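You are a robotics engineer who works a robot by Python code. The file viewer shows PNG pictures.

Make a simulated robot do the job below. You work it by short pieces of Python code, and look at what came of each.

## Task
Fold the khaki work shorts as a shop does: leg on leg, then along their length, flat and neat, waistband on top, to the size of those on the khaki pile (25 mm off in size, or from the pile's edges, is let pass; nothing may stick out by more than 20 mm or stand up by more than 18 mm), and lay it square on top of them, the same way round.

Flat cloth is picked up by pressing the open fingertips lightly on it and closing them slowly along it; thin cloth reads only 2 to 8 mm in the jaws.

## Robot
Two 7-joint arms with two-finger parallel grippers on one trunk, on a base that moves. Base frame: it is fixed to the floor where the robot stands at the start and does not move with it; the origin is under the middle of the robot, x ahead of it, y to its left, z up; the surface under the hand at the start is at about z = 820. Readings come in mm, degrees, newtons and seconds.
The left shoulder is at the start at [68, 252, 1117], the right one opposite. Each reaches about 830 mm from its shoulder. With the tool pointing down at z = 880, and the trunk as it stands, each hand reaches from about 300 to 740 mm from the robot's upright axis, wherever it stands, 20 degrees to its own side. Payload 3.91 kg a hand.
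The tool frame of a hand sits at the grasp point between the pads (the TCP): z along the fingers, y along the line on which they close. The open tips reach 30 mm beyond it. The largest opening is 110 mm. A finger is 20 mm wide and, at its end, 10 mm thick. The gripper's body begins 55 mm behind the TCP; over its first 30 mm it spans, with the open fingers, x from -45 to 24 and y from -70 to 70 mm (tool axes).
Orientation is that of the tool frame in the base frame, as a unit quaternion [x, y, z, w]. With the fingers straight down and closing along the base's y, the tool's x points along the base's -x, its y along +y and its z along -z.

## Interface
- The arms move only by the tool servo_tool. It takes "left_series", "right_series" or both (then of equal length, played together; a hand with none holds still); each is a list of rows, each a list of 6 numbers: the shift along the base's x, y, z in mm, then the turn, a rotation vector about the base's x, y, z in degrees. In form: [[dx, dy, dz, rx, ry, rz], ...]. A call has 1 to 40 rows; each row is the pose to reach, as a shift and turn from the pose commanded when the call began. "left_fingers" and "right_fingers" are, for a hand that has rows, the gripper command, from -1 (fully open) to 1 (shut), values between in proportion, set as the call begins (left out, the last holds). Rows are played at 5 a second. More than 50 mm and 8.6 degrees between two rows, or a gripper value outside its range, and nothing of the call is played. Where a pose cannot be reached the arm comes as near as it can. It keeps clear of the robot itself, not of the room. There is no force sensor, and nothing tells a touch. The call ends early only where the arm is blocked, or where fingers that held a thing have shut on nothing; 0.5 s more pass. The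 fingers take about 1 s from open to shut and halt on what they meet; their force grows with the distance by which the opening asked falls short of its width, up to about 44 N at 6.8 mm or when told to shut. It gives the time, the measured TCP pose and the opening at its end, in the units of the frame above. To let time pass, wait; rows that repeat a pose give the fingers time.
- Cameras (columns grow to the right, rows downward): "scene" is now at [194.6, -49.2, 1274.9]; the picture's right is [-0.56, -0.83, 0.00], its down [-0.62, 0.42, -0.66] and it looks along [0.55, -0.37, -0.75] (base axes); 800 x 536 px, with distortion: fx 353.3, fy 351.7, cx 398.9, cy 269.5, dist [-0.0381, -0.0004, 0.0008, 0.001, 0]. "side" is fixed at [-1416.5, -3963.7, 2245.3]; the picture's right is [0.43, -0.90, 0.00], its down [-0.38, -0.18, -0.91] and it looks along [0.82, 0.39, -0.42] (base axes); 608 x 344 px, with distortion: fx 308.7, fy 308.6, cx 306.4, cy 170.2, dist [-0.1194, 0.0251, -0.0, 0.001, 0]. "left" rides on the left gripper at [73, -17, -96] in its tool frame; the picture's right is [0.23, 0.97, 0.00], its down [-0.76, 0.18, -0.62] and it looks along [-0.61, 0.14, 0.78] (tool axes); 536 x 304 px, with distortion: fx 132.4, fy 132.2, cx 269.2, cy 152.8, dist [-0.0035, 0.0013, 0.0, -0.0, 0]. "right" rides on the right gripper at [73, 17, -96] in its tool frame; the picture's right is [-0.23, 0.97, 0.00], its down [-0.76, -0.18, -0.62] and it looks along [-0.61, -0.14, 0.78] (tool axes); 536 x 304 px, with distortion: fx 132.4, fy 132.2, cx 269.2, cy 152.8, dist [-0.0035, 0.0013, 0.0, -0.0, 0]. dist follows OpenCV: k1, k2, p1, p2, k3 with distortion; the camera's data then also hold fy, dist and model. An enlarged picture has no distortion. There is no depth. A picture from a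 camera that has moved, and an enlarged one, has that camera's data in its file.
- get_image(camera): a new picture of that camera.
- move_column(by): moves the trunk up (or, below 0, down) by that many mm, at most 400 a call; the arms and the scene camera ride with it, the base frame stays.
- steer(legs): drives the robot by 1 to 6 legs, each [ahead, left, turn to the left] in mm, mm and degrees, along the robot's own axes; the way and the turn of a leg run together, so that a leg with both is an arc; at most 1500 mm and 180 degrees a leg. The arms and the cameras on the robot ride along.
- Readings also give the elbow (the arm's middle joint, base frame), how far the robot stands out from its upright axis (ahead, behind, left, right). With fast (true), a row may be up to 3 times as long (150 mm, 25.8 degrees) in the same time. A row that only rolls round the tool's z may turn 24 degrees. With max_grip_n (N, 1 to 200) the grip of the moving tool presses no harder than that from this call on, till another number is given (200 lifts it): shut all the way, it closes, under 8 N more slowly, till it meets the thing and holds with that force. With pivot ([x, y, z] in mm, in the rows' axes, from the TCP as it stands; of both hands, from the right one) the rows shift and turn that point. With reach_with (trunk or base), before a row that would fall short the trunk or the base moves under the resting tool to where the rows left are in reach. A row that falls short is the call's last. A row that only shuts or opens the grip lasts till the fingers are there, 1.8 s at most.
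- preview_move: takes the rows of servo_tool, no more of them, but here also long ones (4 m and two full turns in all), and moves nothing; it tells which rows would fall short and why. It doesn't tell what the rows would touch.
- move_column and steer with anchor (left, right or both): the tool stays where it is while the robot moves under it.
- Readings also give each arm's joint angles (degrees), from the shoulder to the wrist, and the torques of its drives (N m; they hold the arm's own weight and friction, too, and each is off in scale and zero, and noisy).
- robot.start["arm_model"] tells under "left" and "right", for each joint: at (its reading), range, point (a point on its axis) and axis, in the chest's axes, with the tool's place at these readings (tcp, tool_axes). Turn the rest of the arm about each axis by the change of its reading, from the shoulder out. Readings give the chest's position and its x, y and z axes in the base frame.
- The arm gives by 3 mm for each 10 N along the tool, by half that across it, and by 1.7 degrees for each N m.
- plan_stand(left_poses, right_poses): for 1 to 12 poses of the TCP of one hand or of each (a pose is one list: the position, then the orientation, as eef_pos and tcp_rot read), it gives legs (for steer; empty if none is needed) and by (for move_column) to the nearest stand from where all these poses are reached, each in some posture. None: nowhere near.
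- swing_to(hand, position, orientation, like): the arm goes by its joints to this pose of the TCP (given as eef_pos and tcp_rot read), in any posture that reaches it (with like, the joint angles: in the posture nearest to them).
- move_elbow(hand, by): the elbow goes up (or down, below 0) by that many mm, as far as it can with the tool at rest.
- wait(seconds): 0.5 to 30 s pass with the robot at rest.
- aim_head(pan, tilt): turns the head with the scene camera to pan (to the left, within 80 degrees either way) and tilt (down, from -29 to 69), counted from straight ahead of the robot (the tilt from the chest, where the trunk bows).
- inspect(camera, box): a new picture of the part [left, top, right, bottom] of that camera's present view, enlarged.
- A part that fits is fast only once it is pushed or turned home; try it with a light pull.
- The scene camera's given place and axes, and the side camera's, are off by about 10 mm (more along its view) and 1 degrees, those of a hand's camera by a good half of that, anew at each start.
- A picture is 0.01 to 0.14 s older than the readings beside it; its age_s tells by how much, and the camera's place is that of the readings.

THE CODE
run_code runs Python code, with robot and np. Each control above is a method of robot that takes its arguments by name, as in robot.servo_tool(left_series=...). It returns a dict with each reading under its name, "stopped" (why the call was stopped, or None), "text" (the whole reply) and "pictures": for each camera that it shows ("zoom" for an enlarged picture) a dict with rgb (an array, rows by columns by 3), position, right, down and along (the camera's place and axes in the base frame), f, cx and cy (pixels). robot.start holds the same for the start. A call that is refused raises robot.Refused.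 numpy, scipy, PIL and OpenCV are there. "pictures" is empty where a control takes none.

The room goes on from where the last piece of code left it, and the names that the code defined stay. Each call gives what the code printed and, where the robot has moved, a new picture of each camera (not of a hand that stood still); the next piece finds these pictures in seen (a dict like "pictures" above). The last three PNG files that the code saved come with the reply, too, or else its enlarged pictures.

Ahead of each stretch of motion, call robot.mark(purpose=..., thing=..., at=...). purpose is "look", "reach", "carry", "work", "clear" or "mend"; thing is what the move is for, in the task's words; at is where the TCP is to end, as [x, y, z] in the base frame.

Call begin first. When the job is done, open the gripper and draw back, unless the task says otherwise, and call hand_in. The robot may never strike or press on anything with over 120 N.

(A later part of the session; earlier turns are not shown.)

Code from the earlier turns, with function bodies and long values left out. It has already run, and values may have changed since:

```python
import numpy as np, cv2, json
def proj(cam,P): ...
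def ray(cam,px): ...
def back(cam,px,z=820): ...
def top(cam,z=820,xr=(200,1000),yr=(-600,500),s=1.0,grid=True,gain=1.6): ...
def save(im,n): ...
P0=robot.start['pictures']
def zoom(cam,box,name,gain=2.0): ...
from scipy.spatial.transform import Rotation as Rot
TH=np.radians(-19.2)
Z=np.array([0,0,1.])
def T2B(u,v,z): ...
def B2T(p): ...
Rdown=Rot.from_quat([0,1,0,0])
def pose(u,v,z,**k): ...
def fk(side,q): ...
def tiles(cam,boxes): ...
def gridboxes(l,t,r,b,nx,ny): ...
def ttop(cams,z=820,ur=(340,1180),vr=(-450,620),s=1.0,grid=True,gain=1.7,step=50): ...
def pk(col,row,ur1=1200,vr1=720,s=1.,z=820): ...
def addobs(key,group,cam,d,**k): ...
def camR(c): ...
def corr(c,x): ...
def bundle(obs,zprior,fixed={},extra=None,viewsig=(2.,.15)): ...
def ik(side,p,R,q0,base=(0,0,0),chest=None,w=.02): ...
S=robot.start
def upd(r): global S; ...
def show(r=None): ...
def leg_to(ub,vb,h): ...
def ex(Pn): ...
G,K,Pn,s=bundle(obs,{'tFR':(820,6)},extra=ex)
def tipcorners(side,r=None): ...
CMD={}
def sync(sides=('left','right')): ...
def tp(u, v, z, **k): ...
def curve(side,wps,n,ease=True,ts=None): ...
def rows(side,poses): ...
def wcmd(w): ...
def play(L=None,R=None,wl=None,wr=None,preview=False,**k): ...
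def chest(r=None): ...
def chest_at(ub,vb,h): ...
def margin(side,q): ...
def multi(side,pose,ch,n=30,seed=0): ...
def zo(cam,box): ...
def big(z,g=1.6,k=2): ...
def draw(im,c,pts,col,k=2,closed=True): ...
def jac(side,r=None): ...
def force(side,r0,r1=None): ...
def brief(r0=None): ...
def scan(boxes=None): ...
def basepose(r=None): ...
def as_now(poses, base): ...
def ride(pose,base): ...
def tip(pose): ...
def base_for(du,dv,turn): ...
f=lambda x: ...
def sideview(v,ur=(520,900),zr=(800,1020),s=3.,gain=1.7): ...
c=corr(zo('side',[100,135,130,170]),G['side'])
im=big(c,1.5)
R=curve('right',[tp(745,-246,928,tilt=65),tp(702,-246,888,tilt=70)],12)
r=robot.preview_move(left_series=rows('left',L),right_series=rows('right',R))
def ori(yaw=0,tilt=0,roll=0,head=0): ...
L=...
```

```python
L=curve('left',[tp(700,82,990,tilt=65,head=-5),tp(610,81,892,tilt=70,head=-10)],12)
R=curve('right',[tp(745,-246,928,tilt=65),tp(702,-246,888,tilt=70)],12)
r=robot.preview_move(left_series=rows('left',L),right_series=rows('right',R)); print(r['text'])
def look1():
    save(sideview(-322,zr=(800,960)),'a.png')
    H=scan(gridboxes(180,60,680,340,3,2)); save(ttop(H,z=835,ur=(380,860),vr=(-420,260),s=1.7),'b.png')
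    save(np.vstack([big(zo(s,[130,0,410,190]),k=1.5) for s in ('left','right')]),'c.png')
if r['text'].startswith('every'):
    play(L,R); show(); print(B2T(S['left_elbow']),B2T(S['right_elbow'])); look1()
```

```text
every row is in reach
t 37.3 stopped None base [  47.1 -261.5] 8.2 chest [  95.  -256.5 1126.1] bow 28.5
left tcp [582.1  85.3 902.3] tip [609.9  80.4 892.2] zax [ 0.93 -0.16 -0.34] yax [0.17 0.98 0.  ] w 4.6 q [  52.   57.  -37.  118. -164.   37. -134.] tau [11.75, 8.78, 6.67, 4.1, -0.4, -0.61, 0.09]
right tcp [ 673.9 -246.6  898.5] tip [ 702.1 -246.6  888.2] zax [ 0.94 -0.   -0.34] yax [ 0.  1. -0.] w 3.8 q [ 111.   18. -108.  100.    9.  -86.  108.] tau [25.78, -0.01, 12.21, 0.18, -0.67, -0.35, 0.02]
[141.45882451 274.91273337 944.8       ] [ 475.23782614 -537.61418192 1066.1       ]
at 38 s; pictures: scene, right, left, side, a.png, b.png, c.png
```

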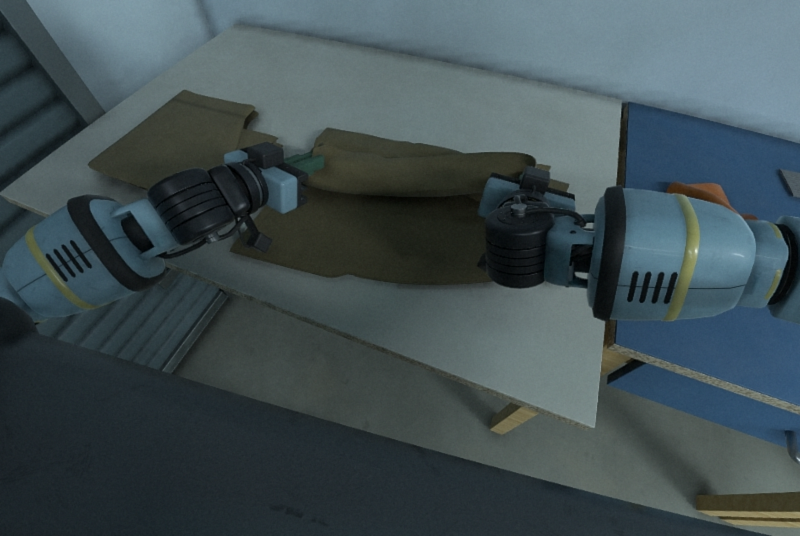

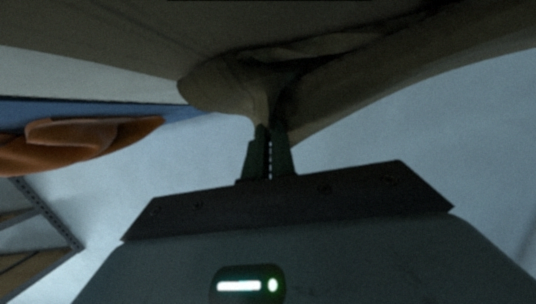

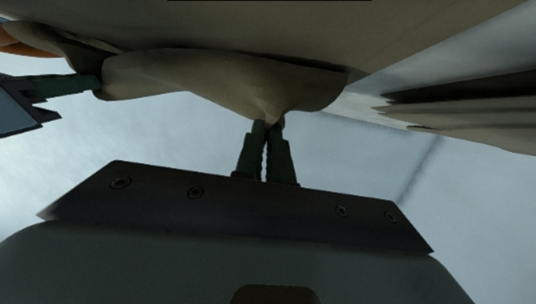

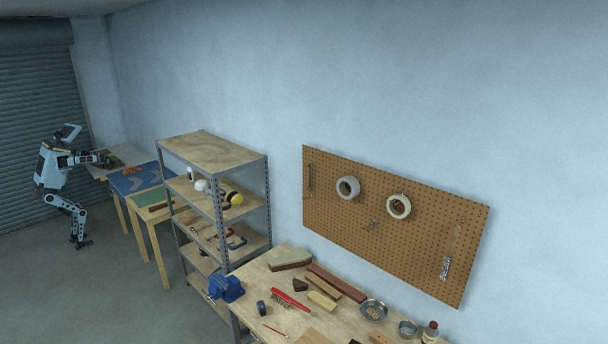

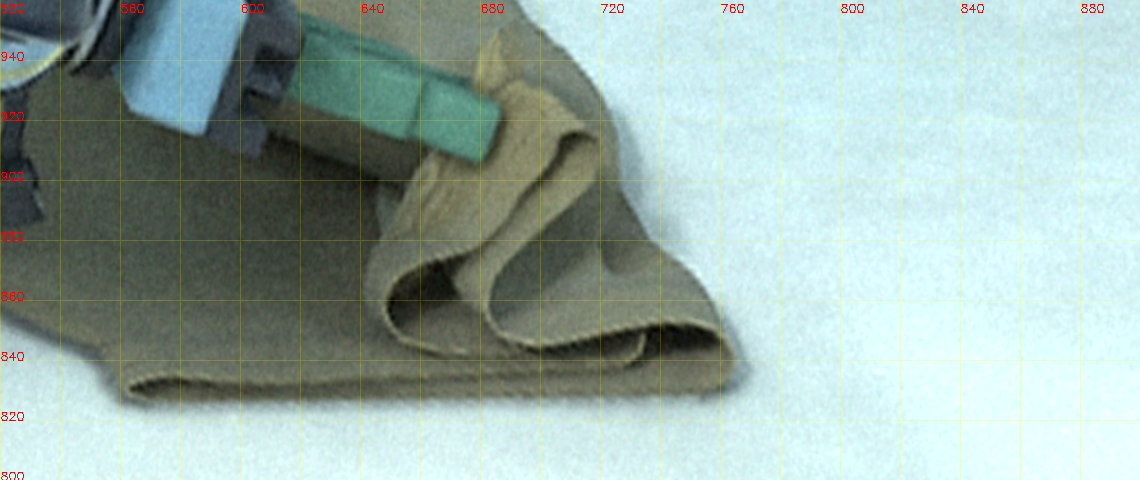

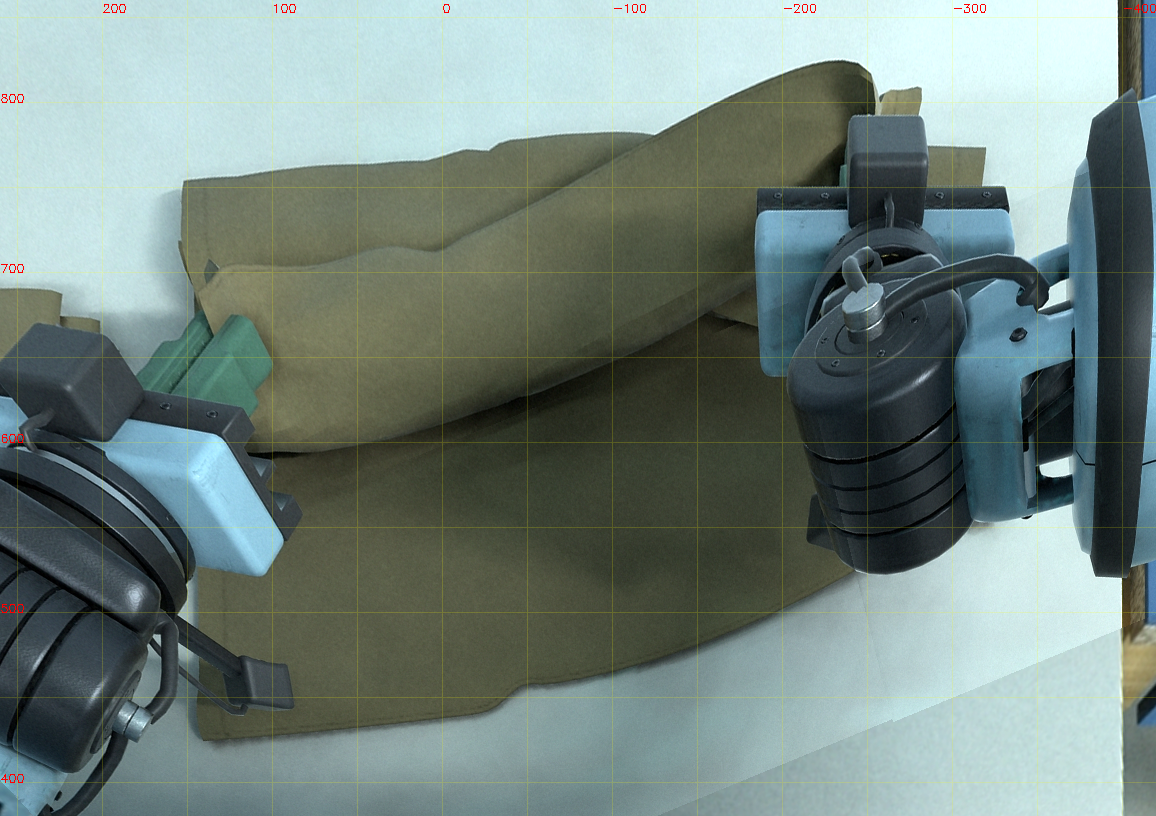

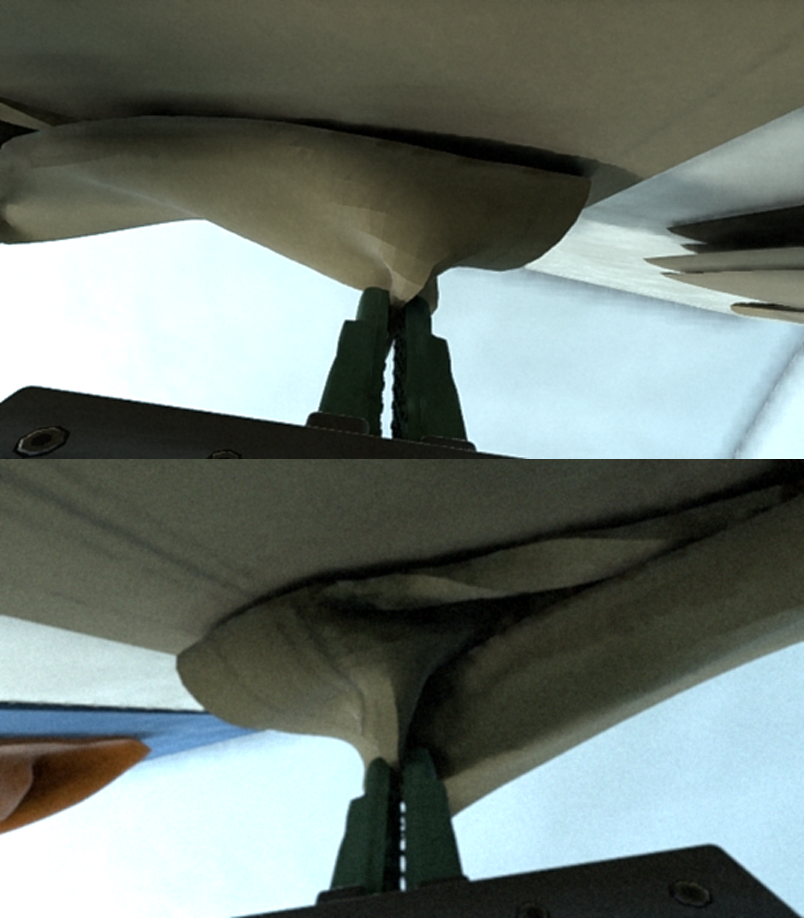

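```python
robot.mark(purpose='work',thing='khaki work shorts: draw the upper leg onto the lower one',at=list(map(float,tp(566,80,884,tilt=70,head=-10)[0])))
L=curve('left',[tp(566,80,886,tilt=70,head=-10)],5)
R=curve('right',[tp(673,-247,882,tilt=70)],5)
r=robot.preview_move(left_series=rows('left',L),right_series=rows('right',R)); print(r['text'])
if r['text'].startswith('every'):
    play(L,R); show(); look1()
```

```text
every row is in reach
t 39.0 stopped None base [  47.1 -261.5] 8.2 chest [  95.  -256.6 1126.4] bow 28.5
left tcp [538.2  84.1 896.7] tip [566.   79.2 886.6] zax [ 0.93 -0.16 -0.34] yax [0.17 0.98 0.  ] w 4.6 q [  37.   55.  -23.  126. -164.   38. -139.] tau [8.36, 9.68, 6.24, 4.63, -0.31, -0.85, -0.02]
right tcp [ 644.7 -247.7  892.9] tip [ 672.9 -247.8  882.6] zax [ 0.94 -0.   -0.34] yax [ 0.  1. -0.] w 3.8 q [ 110.   19. -108.  105.    8.  -90.  109.] tau [23.01, -0.09, 11.62, 0.63, -0.74, -0.34, 0.08]
at 39 s; pictures: scene, right, left, side, a.png, b.png, c.png
```

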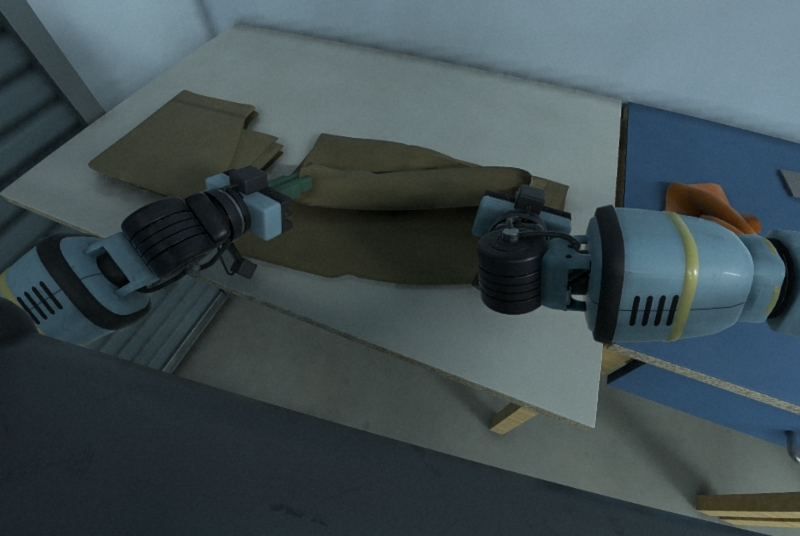

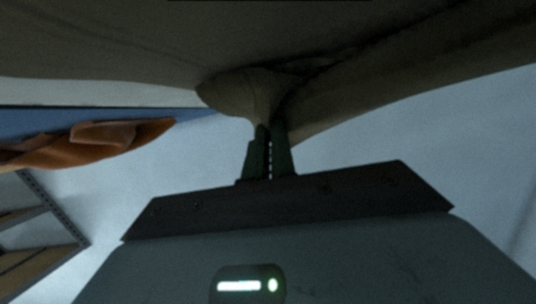

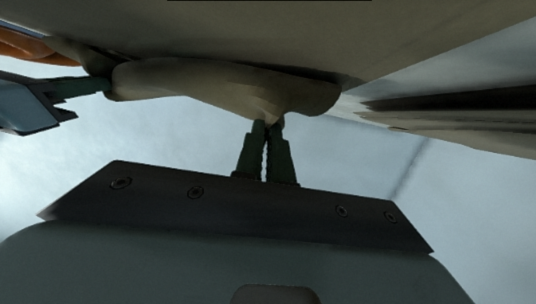

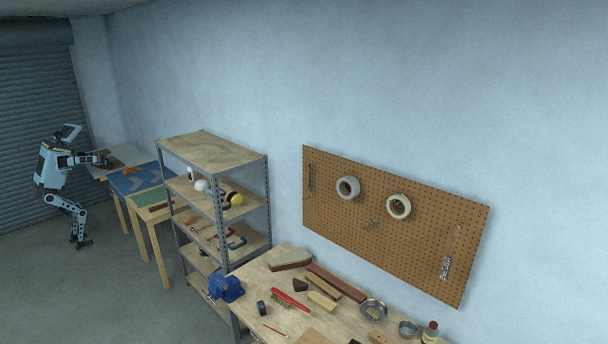

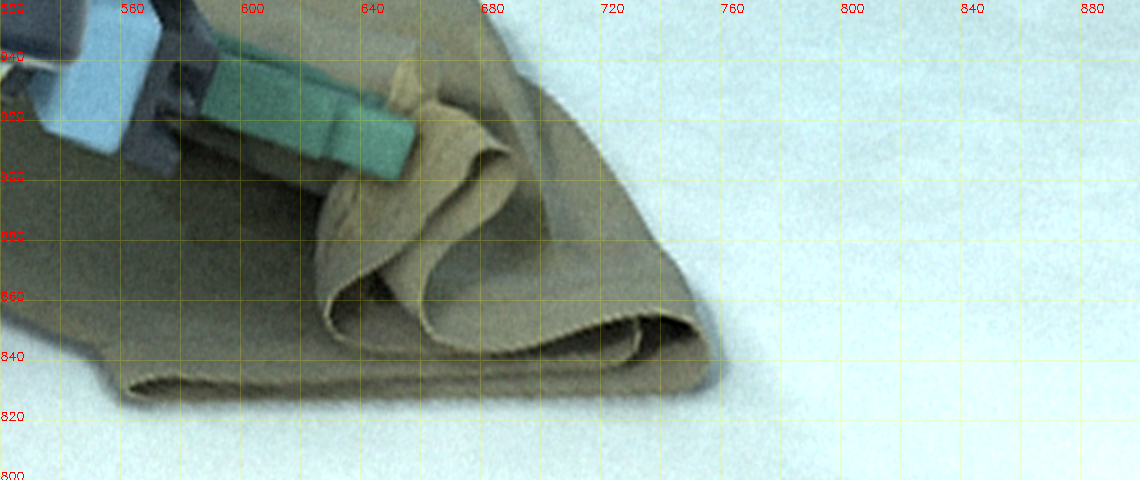

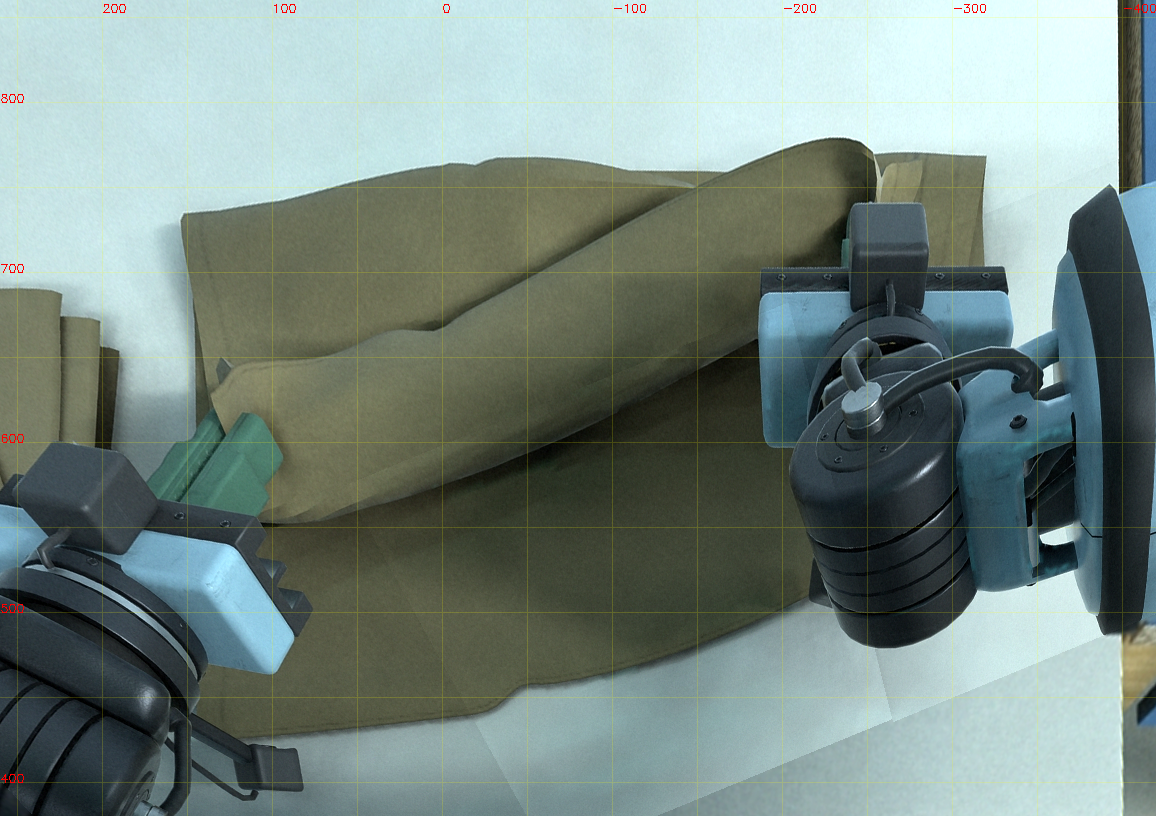

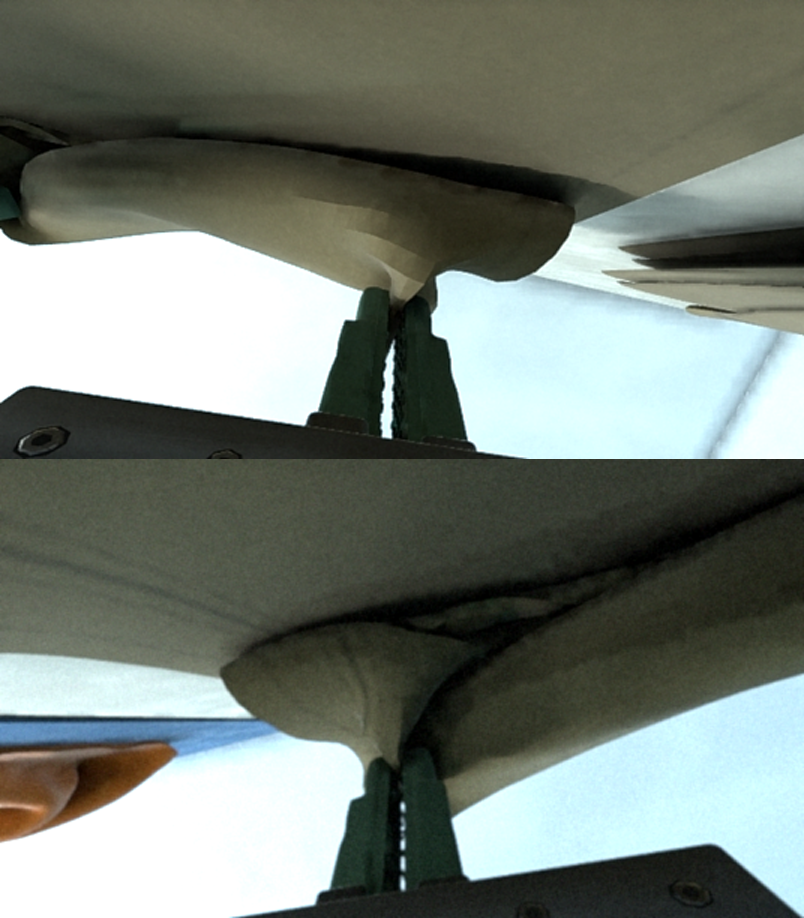

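```python
L=curve('left',[tp(542,79,880,tilt=70,head=-10)],4)
R=curve('right',[tp(656,-248,878,tilt=70)],4)
r=robot.preview_move(left_series=rows('left',L),right_series=rows('right',R)); print(r['text'])
if r['text'].startswith('every'):
    play(L,R); show(); look1()
```

```text
every row is in reach
t 40.2 stopped None base [  47.1 -261.5] 8.2 chest [  94.9 -256.7 1125.9] bow 28.5
left tcp [513.7  83.5 890.2] tip [541.5  78.6 880.1] zax [ 0.93 -0.16 -0.34] yax [ 0.17  0.99 -0.  ] w 4.6 q [  28.   53.  -16.  129. -164.   38. -143.] tau [7.96, 9.36, 5.91, 5.09, -0.32, -0.76, 0.04]
right tcp [ 627.4 -249.   888.1] tip [ 655.5 -249.   877.7] zax [ 0.94 -0.   -0.35] yax [-0.  1. -0.] w 3.8 q [ 109.   19. -109.  108.    7.  -93.  110.] tau [24.75, 0.35, 11.65, 1.28, -0.74, -0.68, 0.06]
at 41 s; pictures: scene, right, left, side, a.png, b.png, c.png
```

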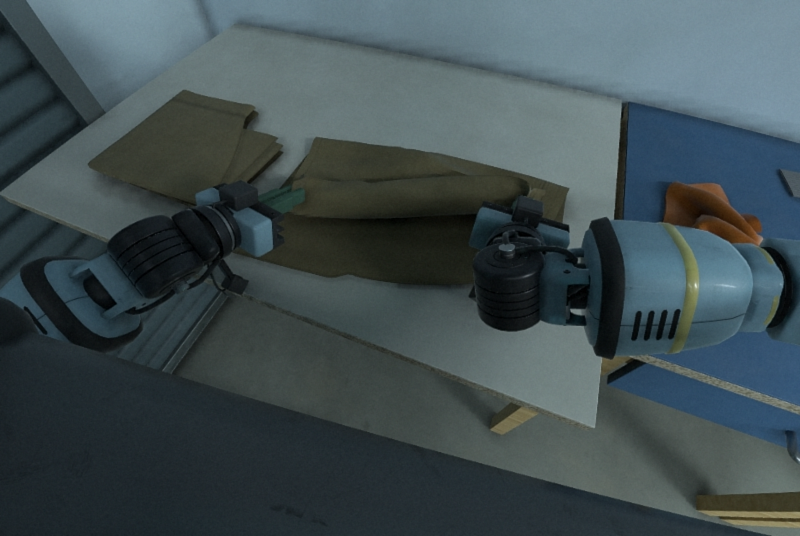

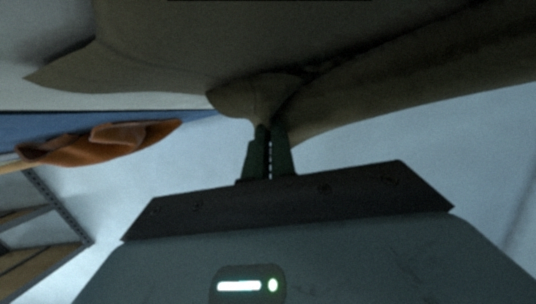

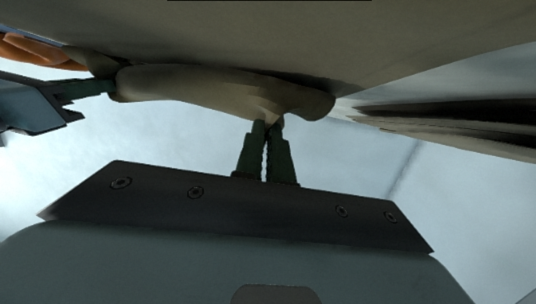

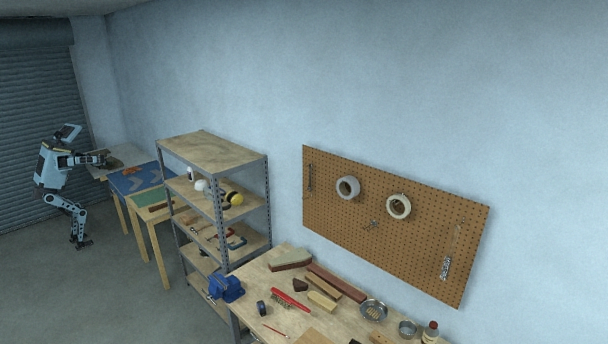

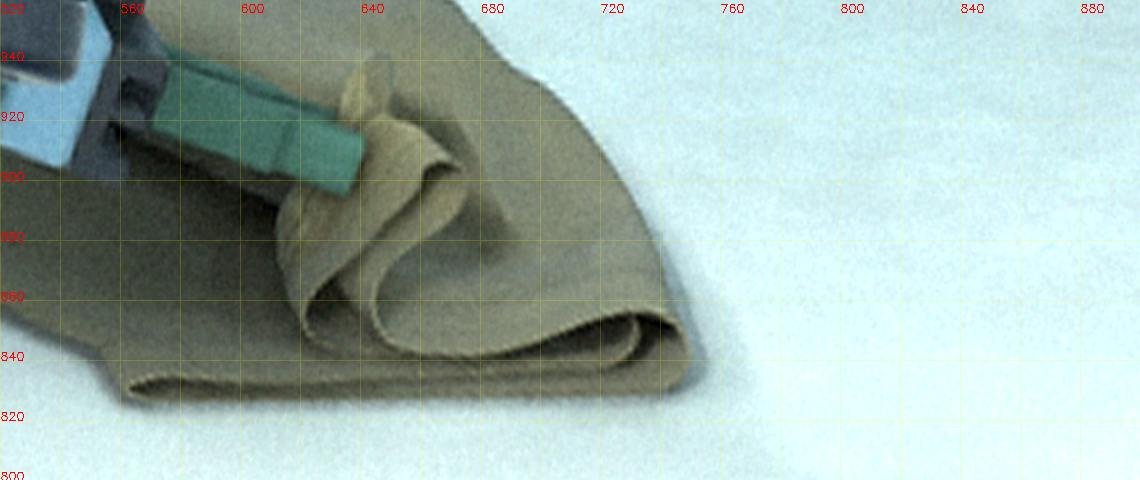

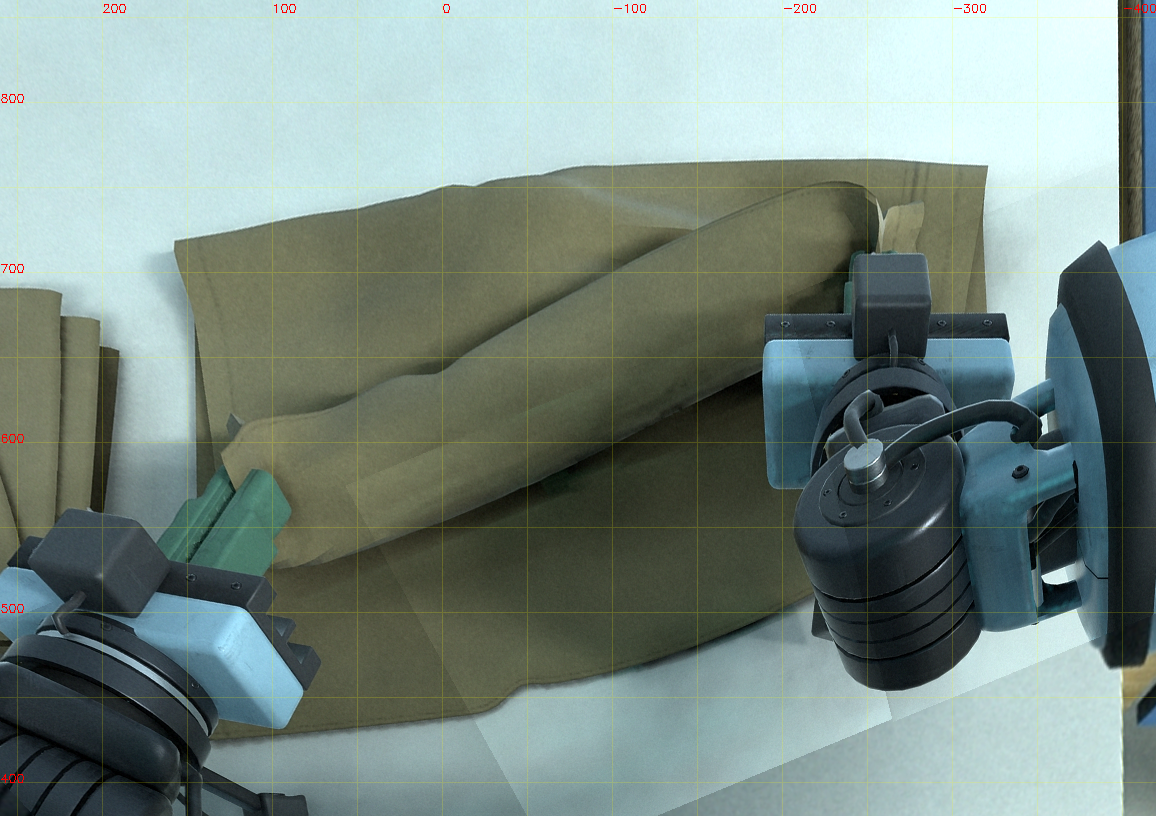

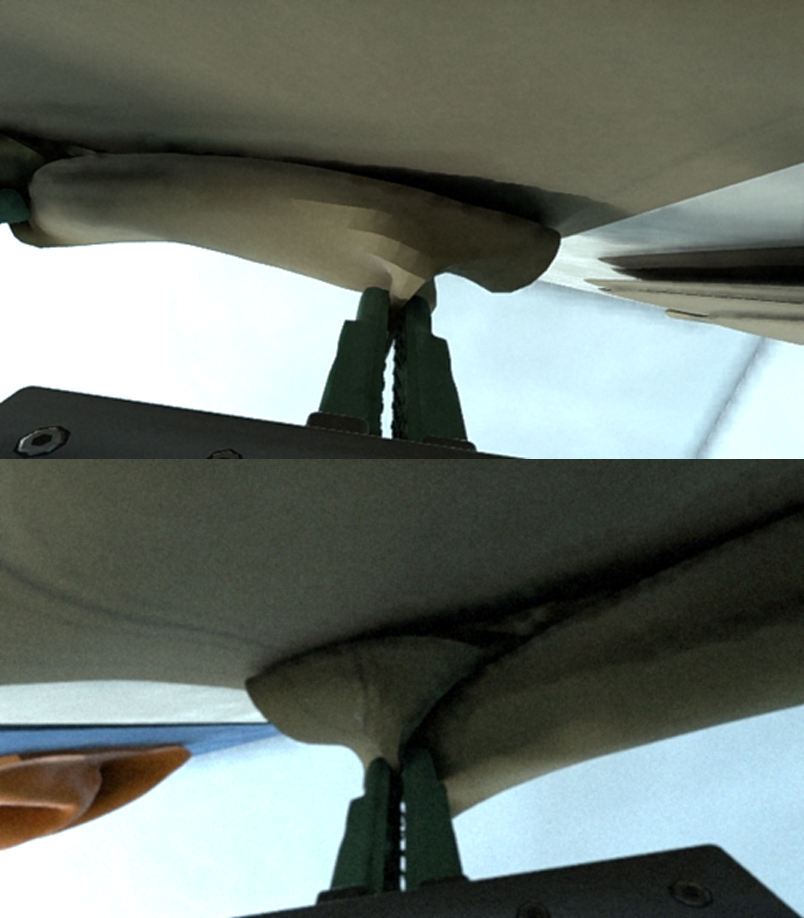

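```python
robot.mark(purpose='clear',thing='khaki work shorts, upper leg',at=list(map(float,tp(470,85,955,tilt=45,head=-5)[0])))
L=curve('left',[tp(505,80,890,tilt=66,head=-10),tp(478,85,955,tilt=45,head=-5)],7)
R=curve('right',[tp(615,-250,888,tilt=66),tp(560,-255,955,tilt=45)],7)
r=robot.preview_move(left_series=rows('left',L),right_series=rows('right',R)); print(r['text'])
if r['text'].startswith('every'):
    play(L,R,wl=60,wr=60); show(); look1()
```

```text
every row is in reach
t 42.4 stopped None base [  47.1 -261.5] 8.2 chest [  94.6 -256.7 1127. ] bow 28.4
left tcp [456.4  86.  976.7] tip [477.5  84.1 955.5] zax [ 0.7  -0.06 -0.71] yax [0.09 1.   0.  ] w 59.9 q [  53.   65.  -17.  142. -129.   80. -137.] tau [7.93, 10.58, 5.91, 2.06, -0.4, -0.6, 0.12]
right tcp [ 538.  -255.8  976.5] tip [ 559.2 -255.8  955.3] zax [ 0.71 -0.   -0.71] yax [-0.  1. -0.] w 59.7 q [ 116.   22.  -89.  123.   44. -105.  103.] tau [22.37, -0.14, 11.55, 0.07, -0.45, 0.01, -0.04]
at 42 s; pictures: scene, right, left, side, a.png, b.png, c.png
```

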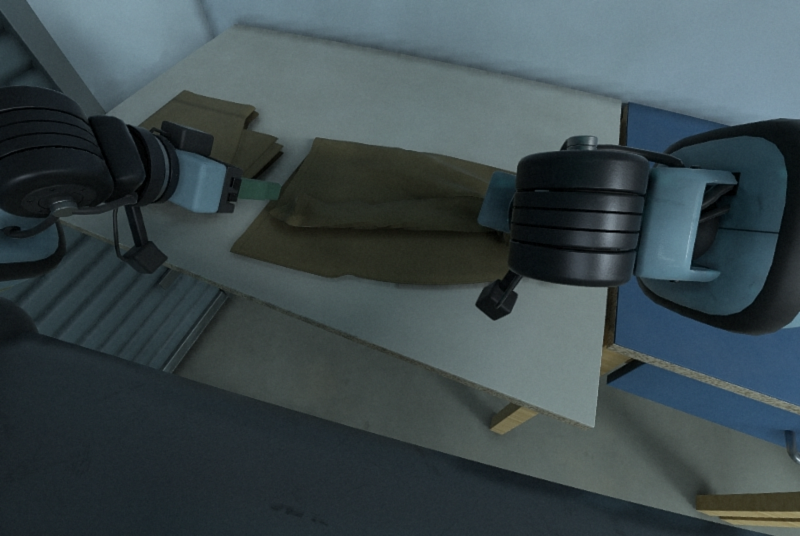

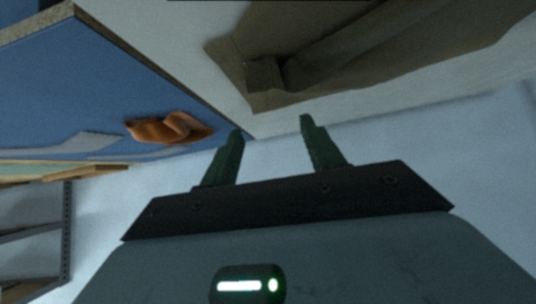

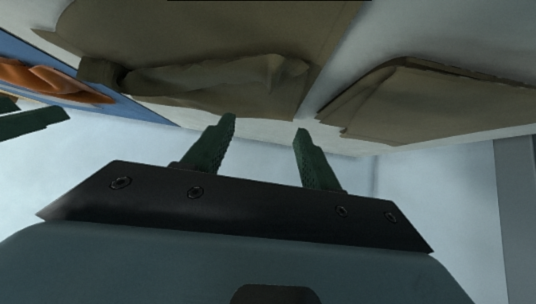

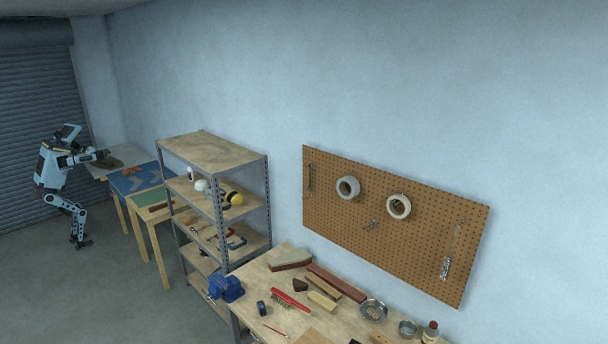

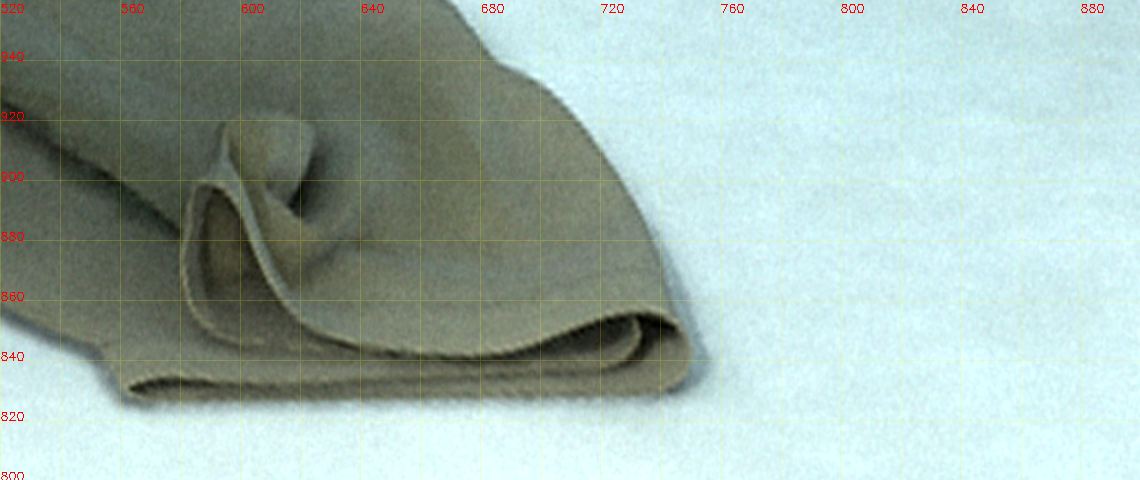

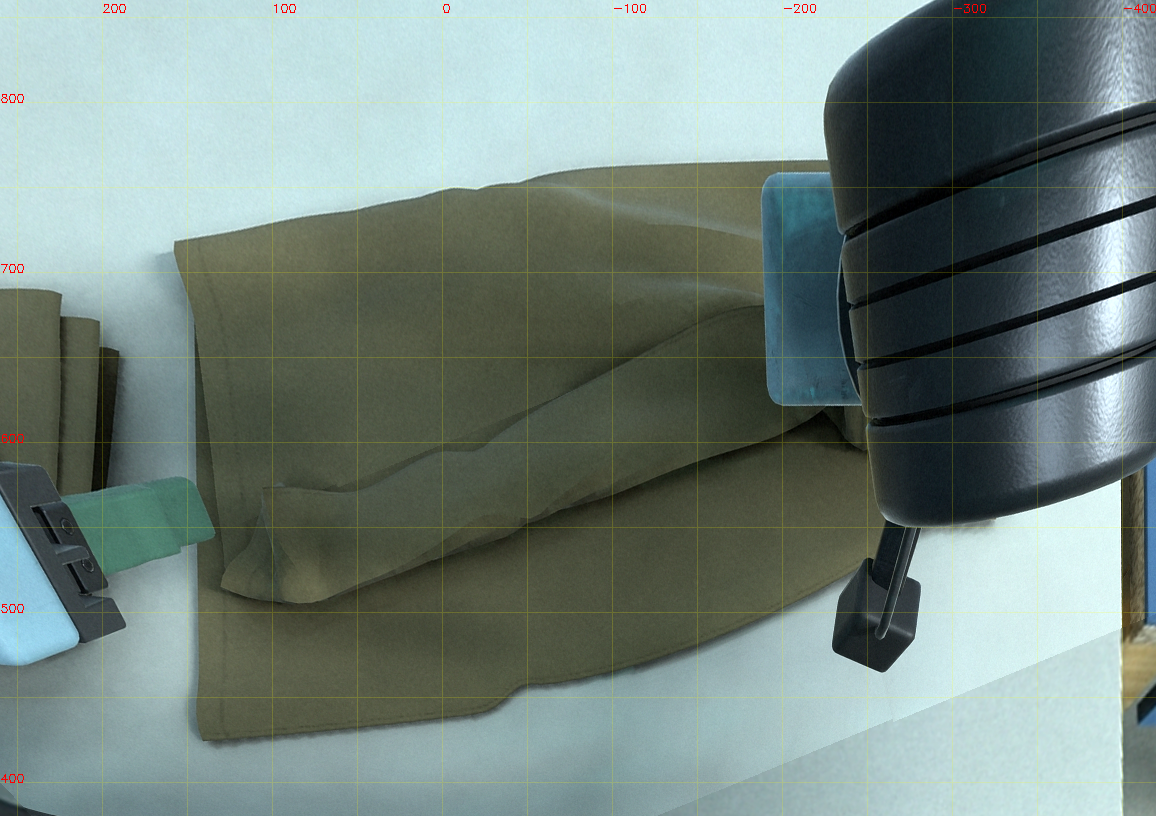

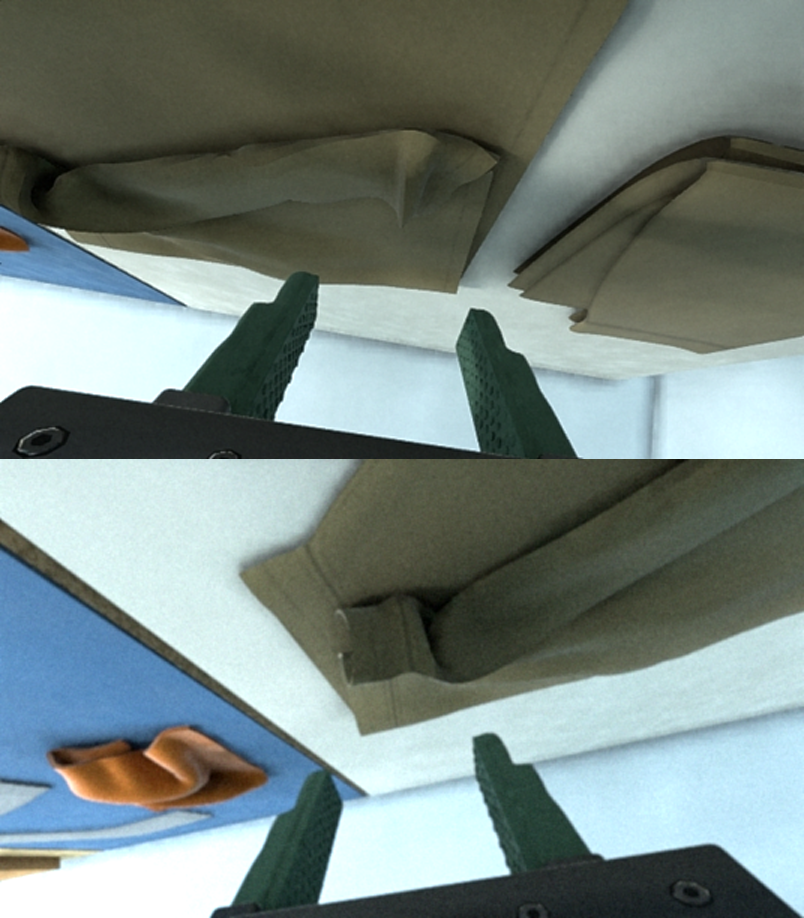

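```python
c=corr(robot.get_image(camera='scene')['pictures']['scene'],G['scene'])
print('door foot',B2T(back(c,[[165,372],[220,292],[175,372],[227,296]],z=0)).round())
c0=corr(P0['scene'],G['scene']); print(B2T(back(c0,[[160,465],[150,535]],z=0)).round())
save(big(zo('scene',[220,120,520,300]),2.0,1.4),'a.png')
save(sideview(-322,zr=(800,960)),'b.png')
Hl=[corr(t,G['left']) for t in tiles('left',gridboxes(30,0,480,150,3,1))]; Hr=[corr(t,G['right']) for t in tiles('right',gridboxes(180,0,536,140,3,1))]
save(np.vstack([ttop(Hl,z=843,ur=(420,800),vr=(-380,220),s=1.5,gain=2),ttop(Hr,z=843,ur=(420,800),vr=(-380,220),s=1.5,gain=2)]),'c.png')
```

```text
door foot [[255. 716.   0.]
 [611. 739.   0.]
 [269. 681.   0.]
 [606. 700.   0.]]
[[617. 721.   0.]
 [420. 724.   0.]]
at 42 s; pictures: a.png, b.png, c.png
```

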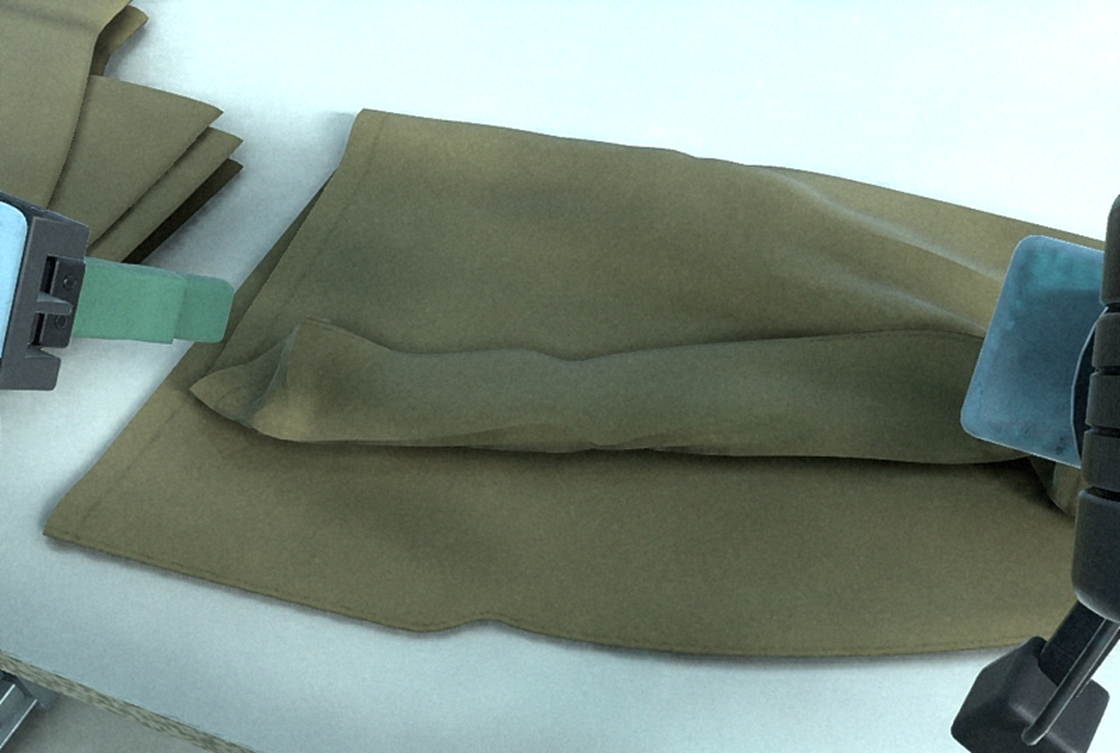

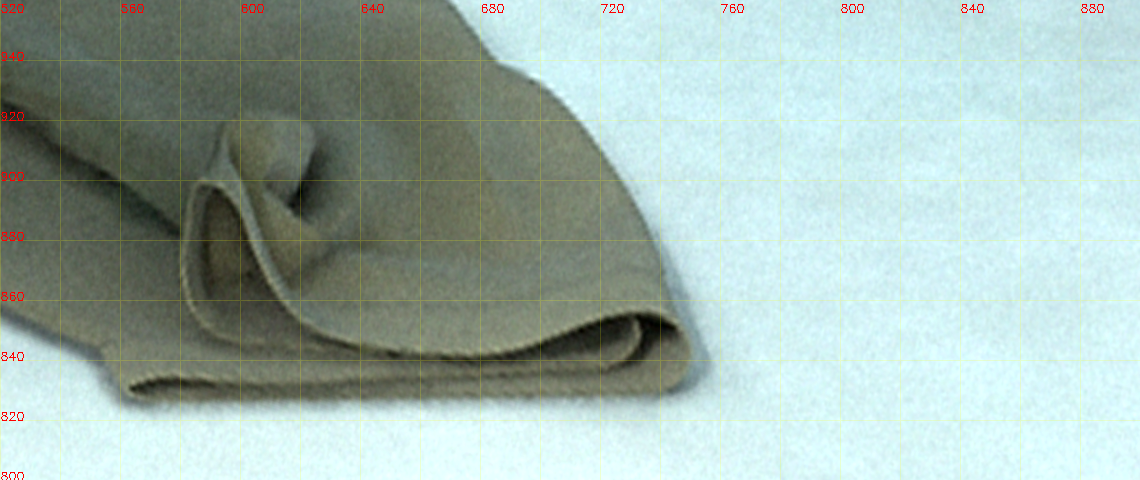

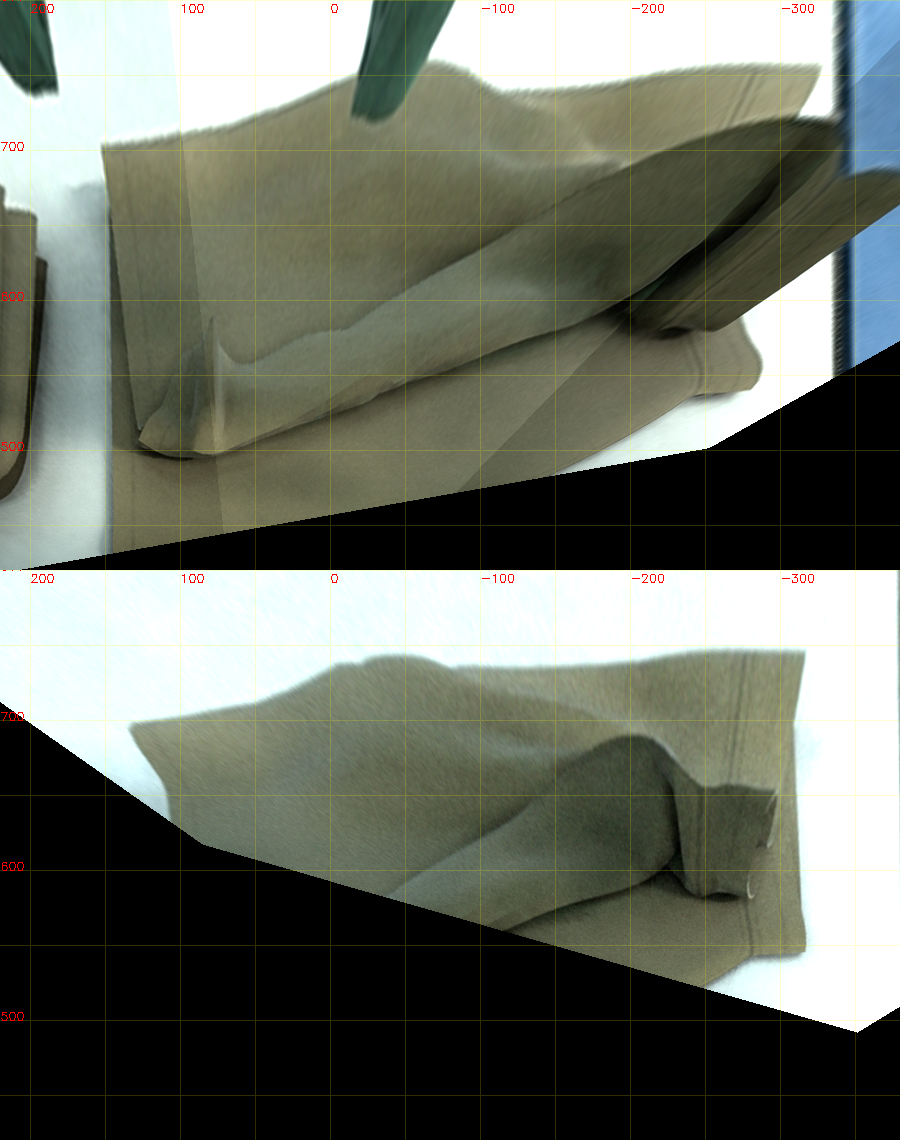

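```python
sync()
b=(135,-70,0); print(tip(ride(CMD['left'],b)).round(),tip(ride(CMD['right'],b)).round())
robot.mark(purpose='mend',thing='khaki work shorts: turned-back flap of the upper leg',at=list(map(float,tp(610,35,840,tilt=-15)[0])))
upd(robot.steer(legs=[leg_to(*b)])); show(); sync()
H=scan(gridboxes(120,60,760,480,4,3)); save(ttop(H,z=840,ur=(380,860),vr=(-420,260),s=1.7,gain=1.9),'b.png')
save(big(zo('side',[88,140,132,175]),1.6),'a.png')
```

```text
[610. 211. 955.] [ 643. -137.  955.]
t 44.7 stopped None base [136.9 -72.8] -0.3 chest [ 183.   -73.6 1127.1] bow 28.4
left tcp [590.2 213.8 976.8] tip [610.9 208.9 955.6] zax [ 0.69 -0.16 -0.71] yax [0.23 0.97 0.  ] w 59.9 q [  53.   65.  -17.  142. -129.   80. -137.] tau [8.97, 9.12, 5.72, 1.74, -0.45, -0.36, 0.07]
right tcp [ 622.  -136.3  976.3] tip [ 643.1 -139.4  955.1] zax [ 0.7  -0.1  -0.71] yax [0.14 0.99 0.  ] w 59.7 q [ 116.   22.  -89.  123.   44. -105.  103.] tau [22.28, 0.58, 11.53, 0.04, -0.53, -0.07, 0.02]
at 45 s; pictures: scene, right, left, side, b.png, a.png
```

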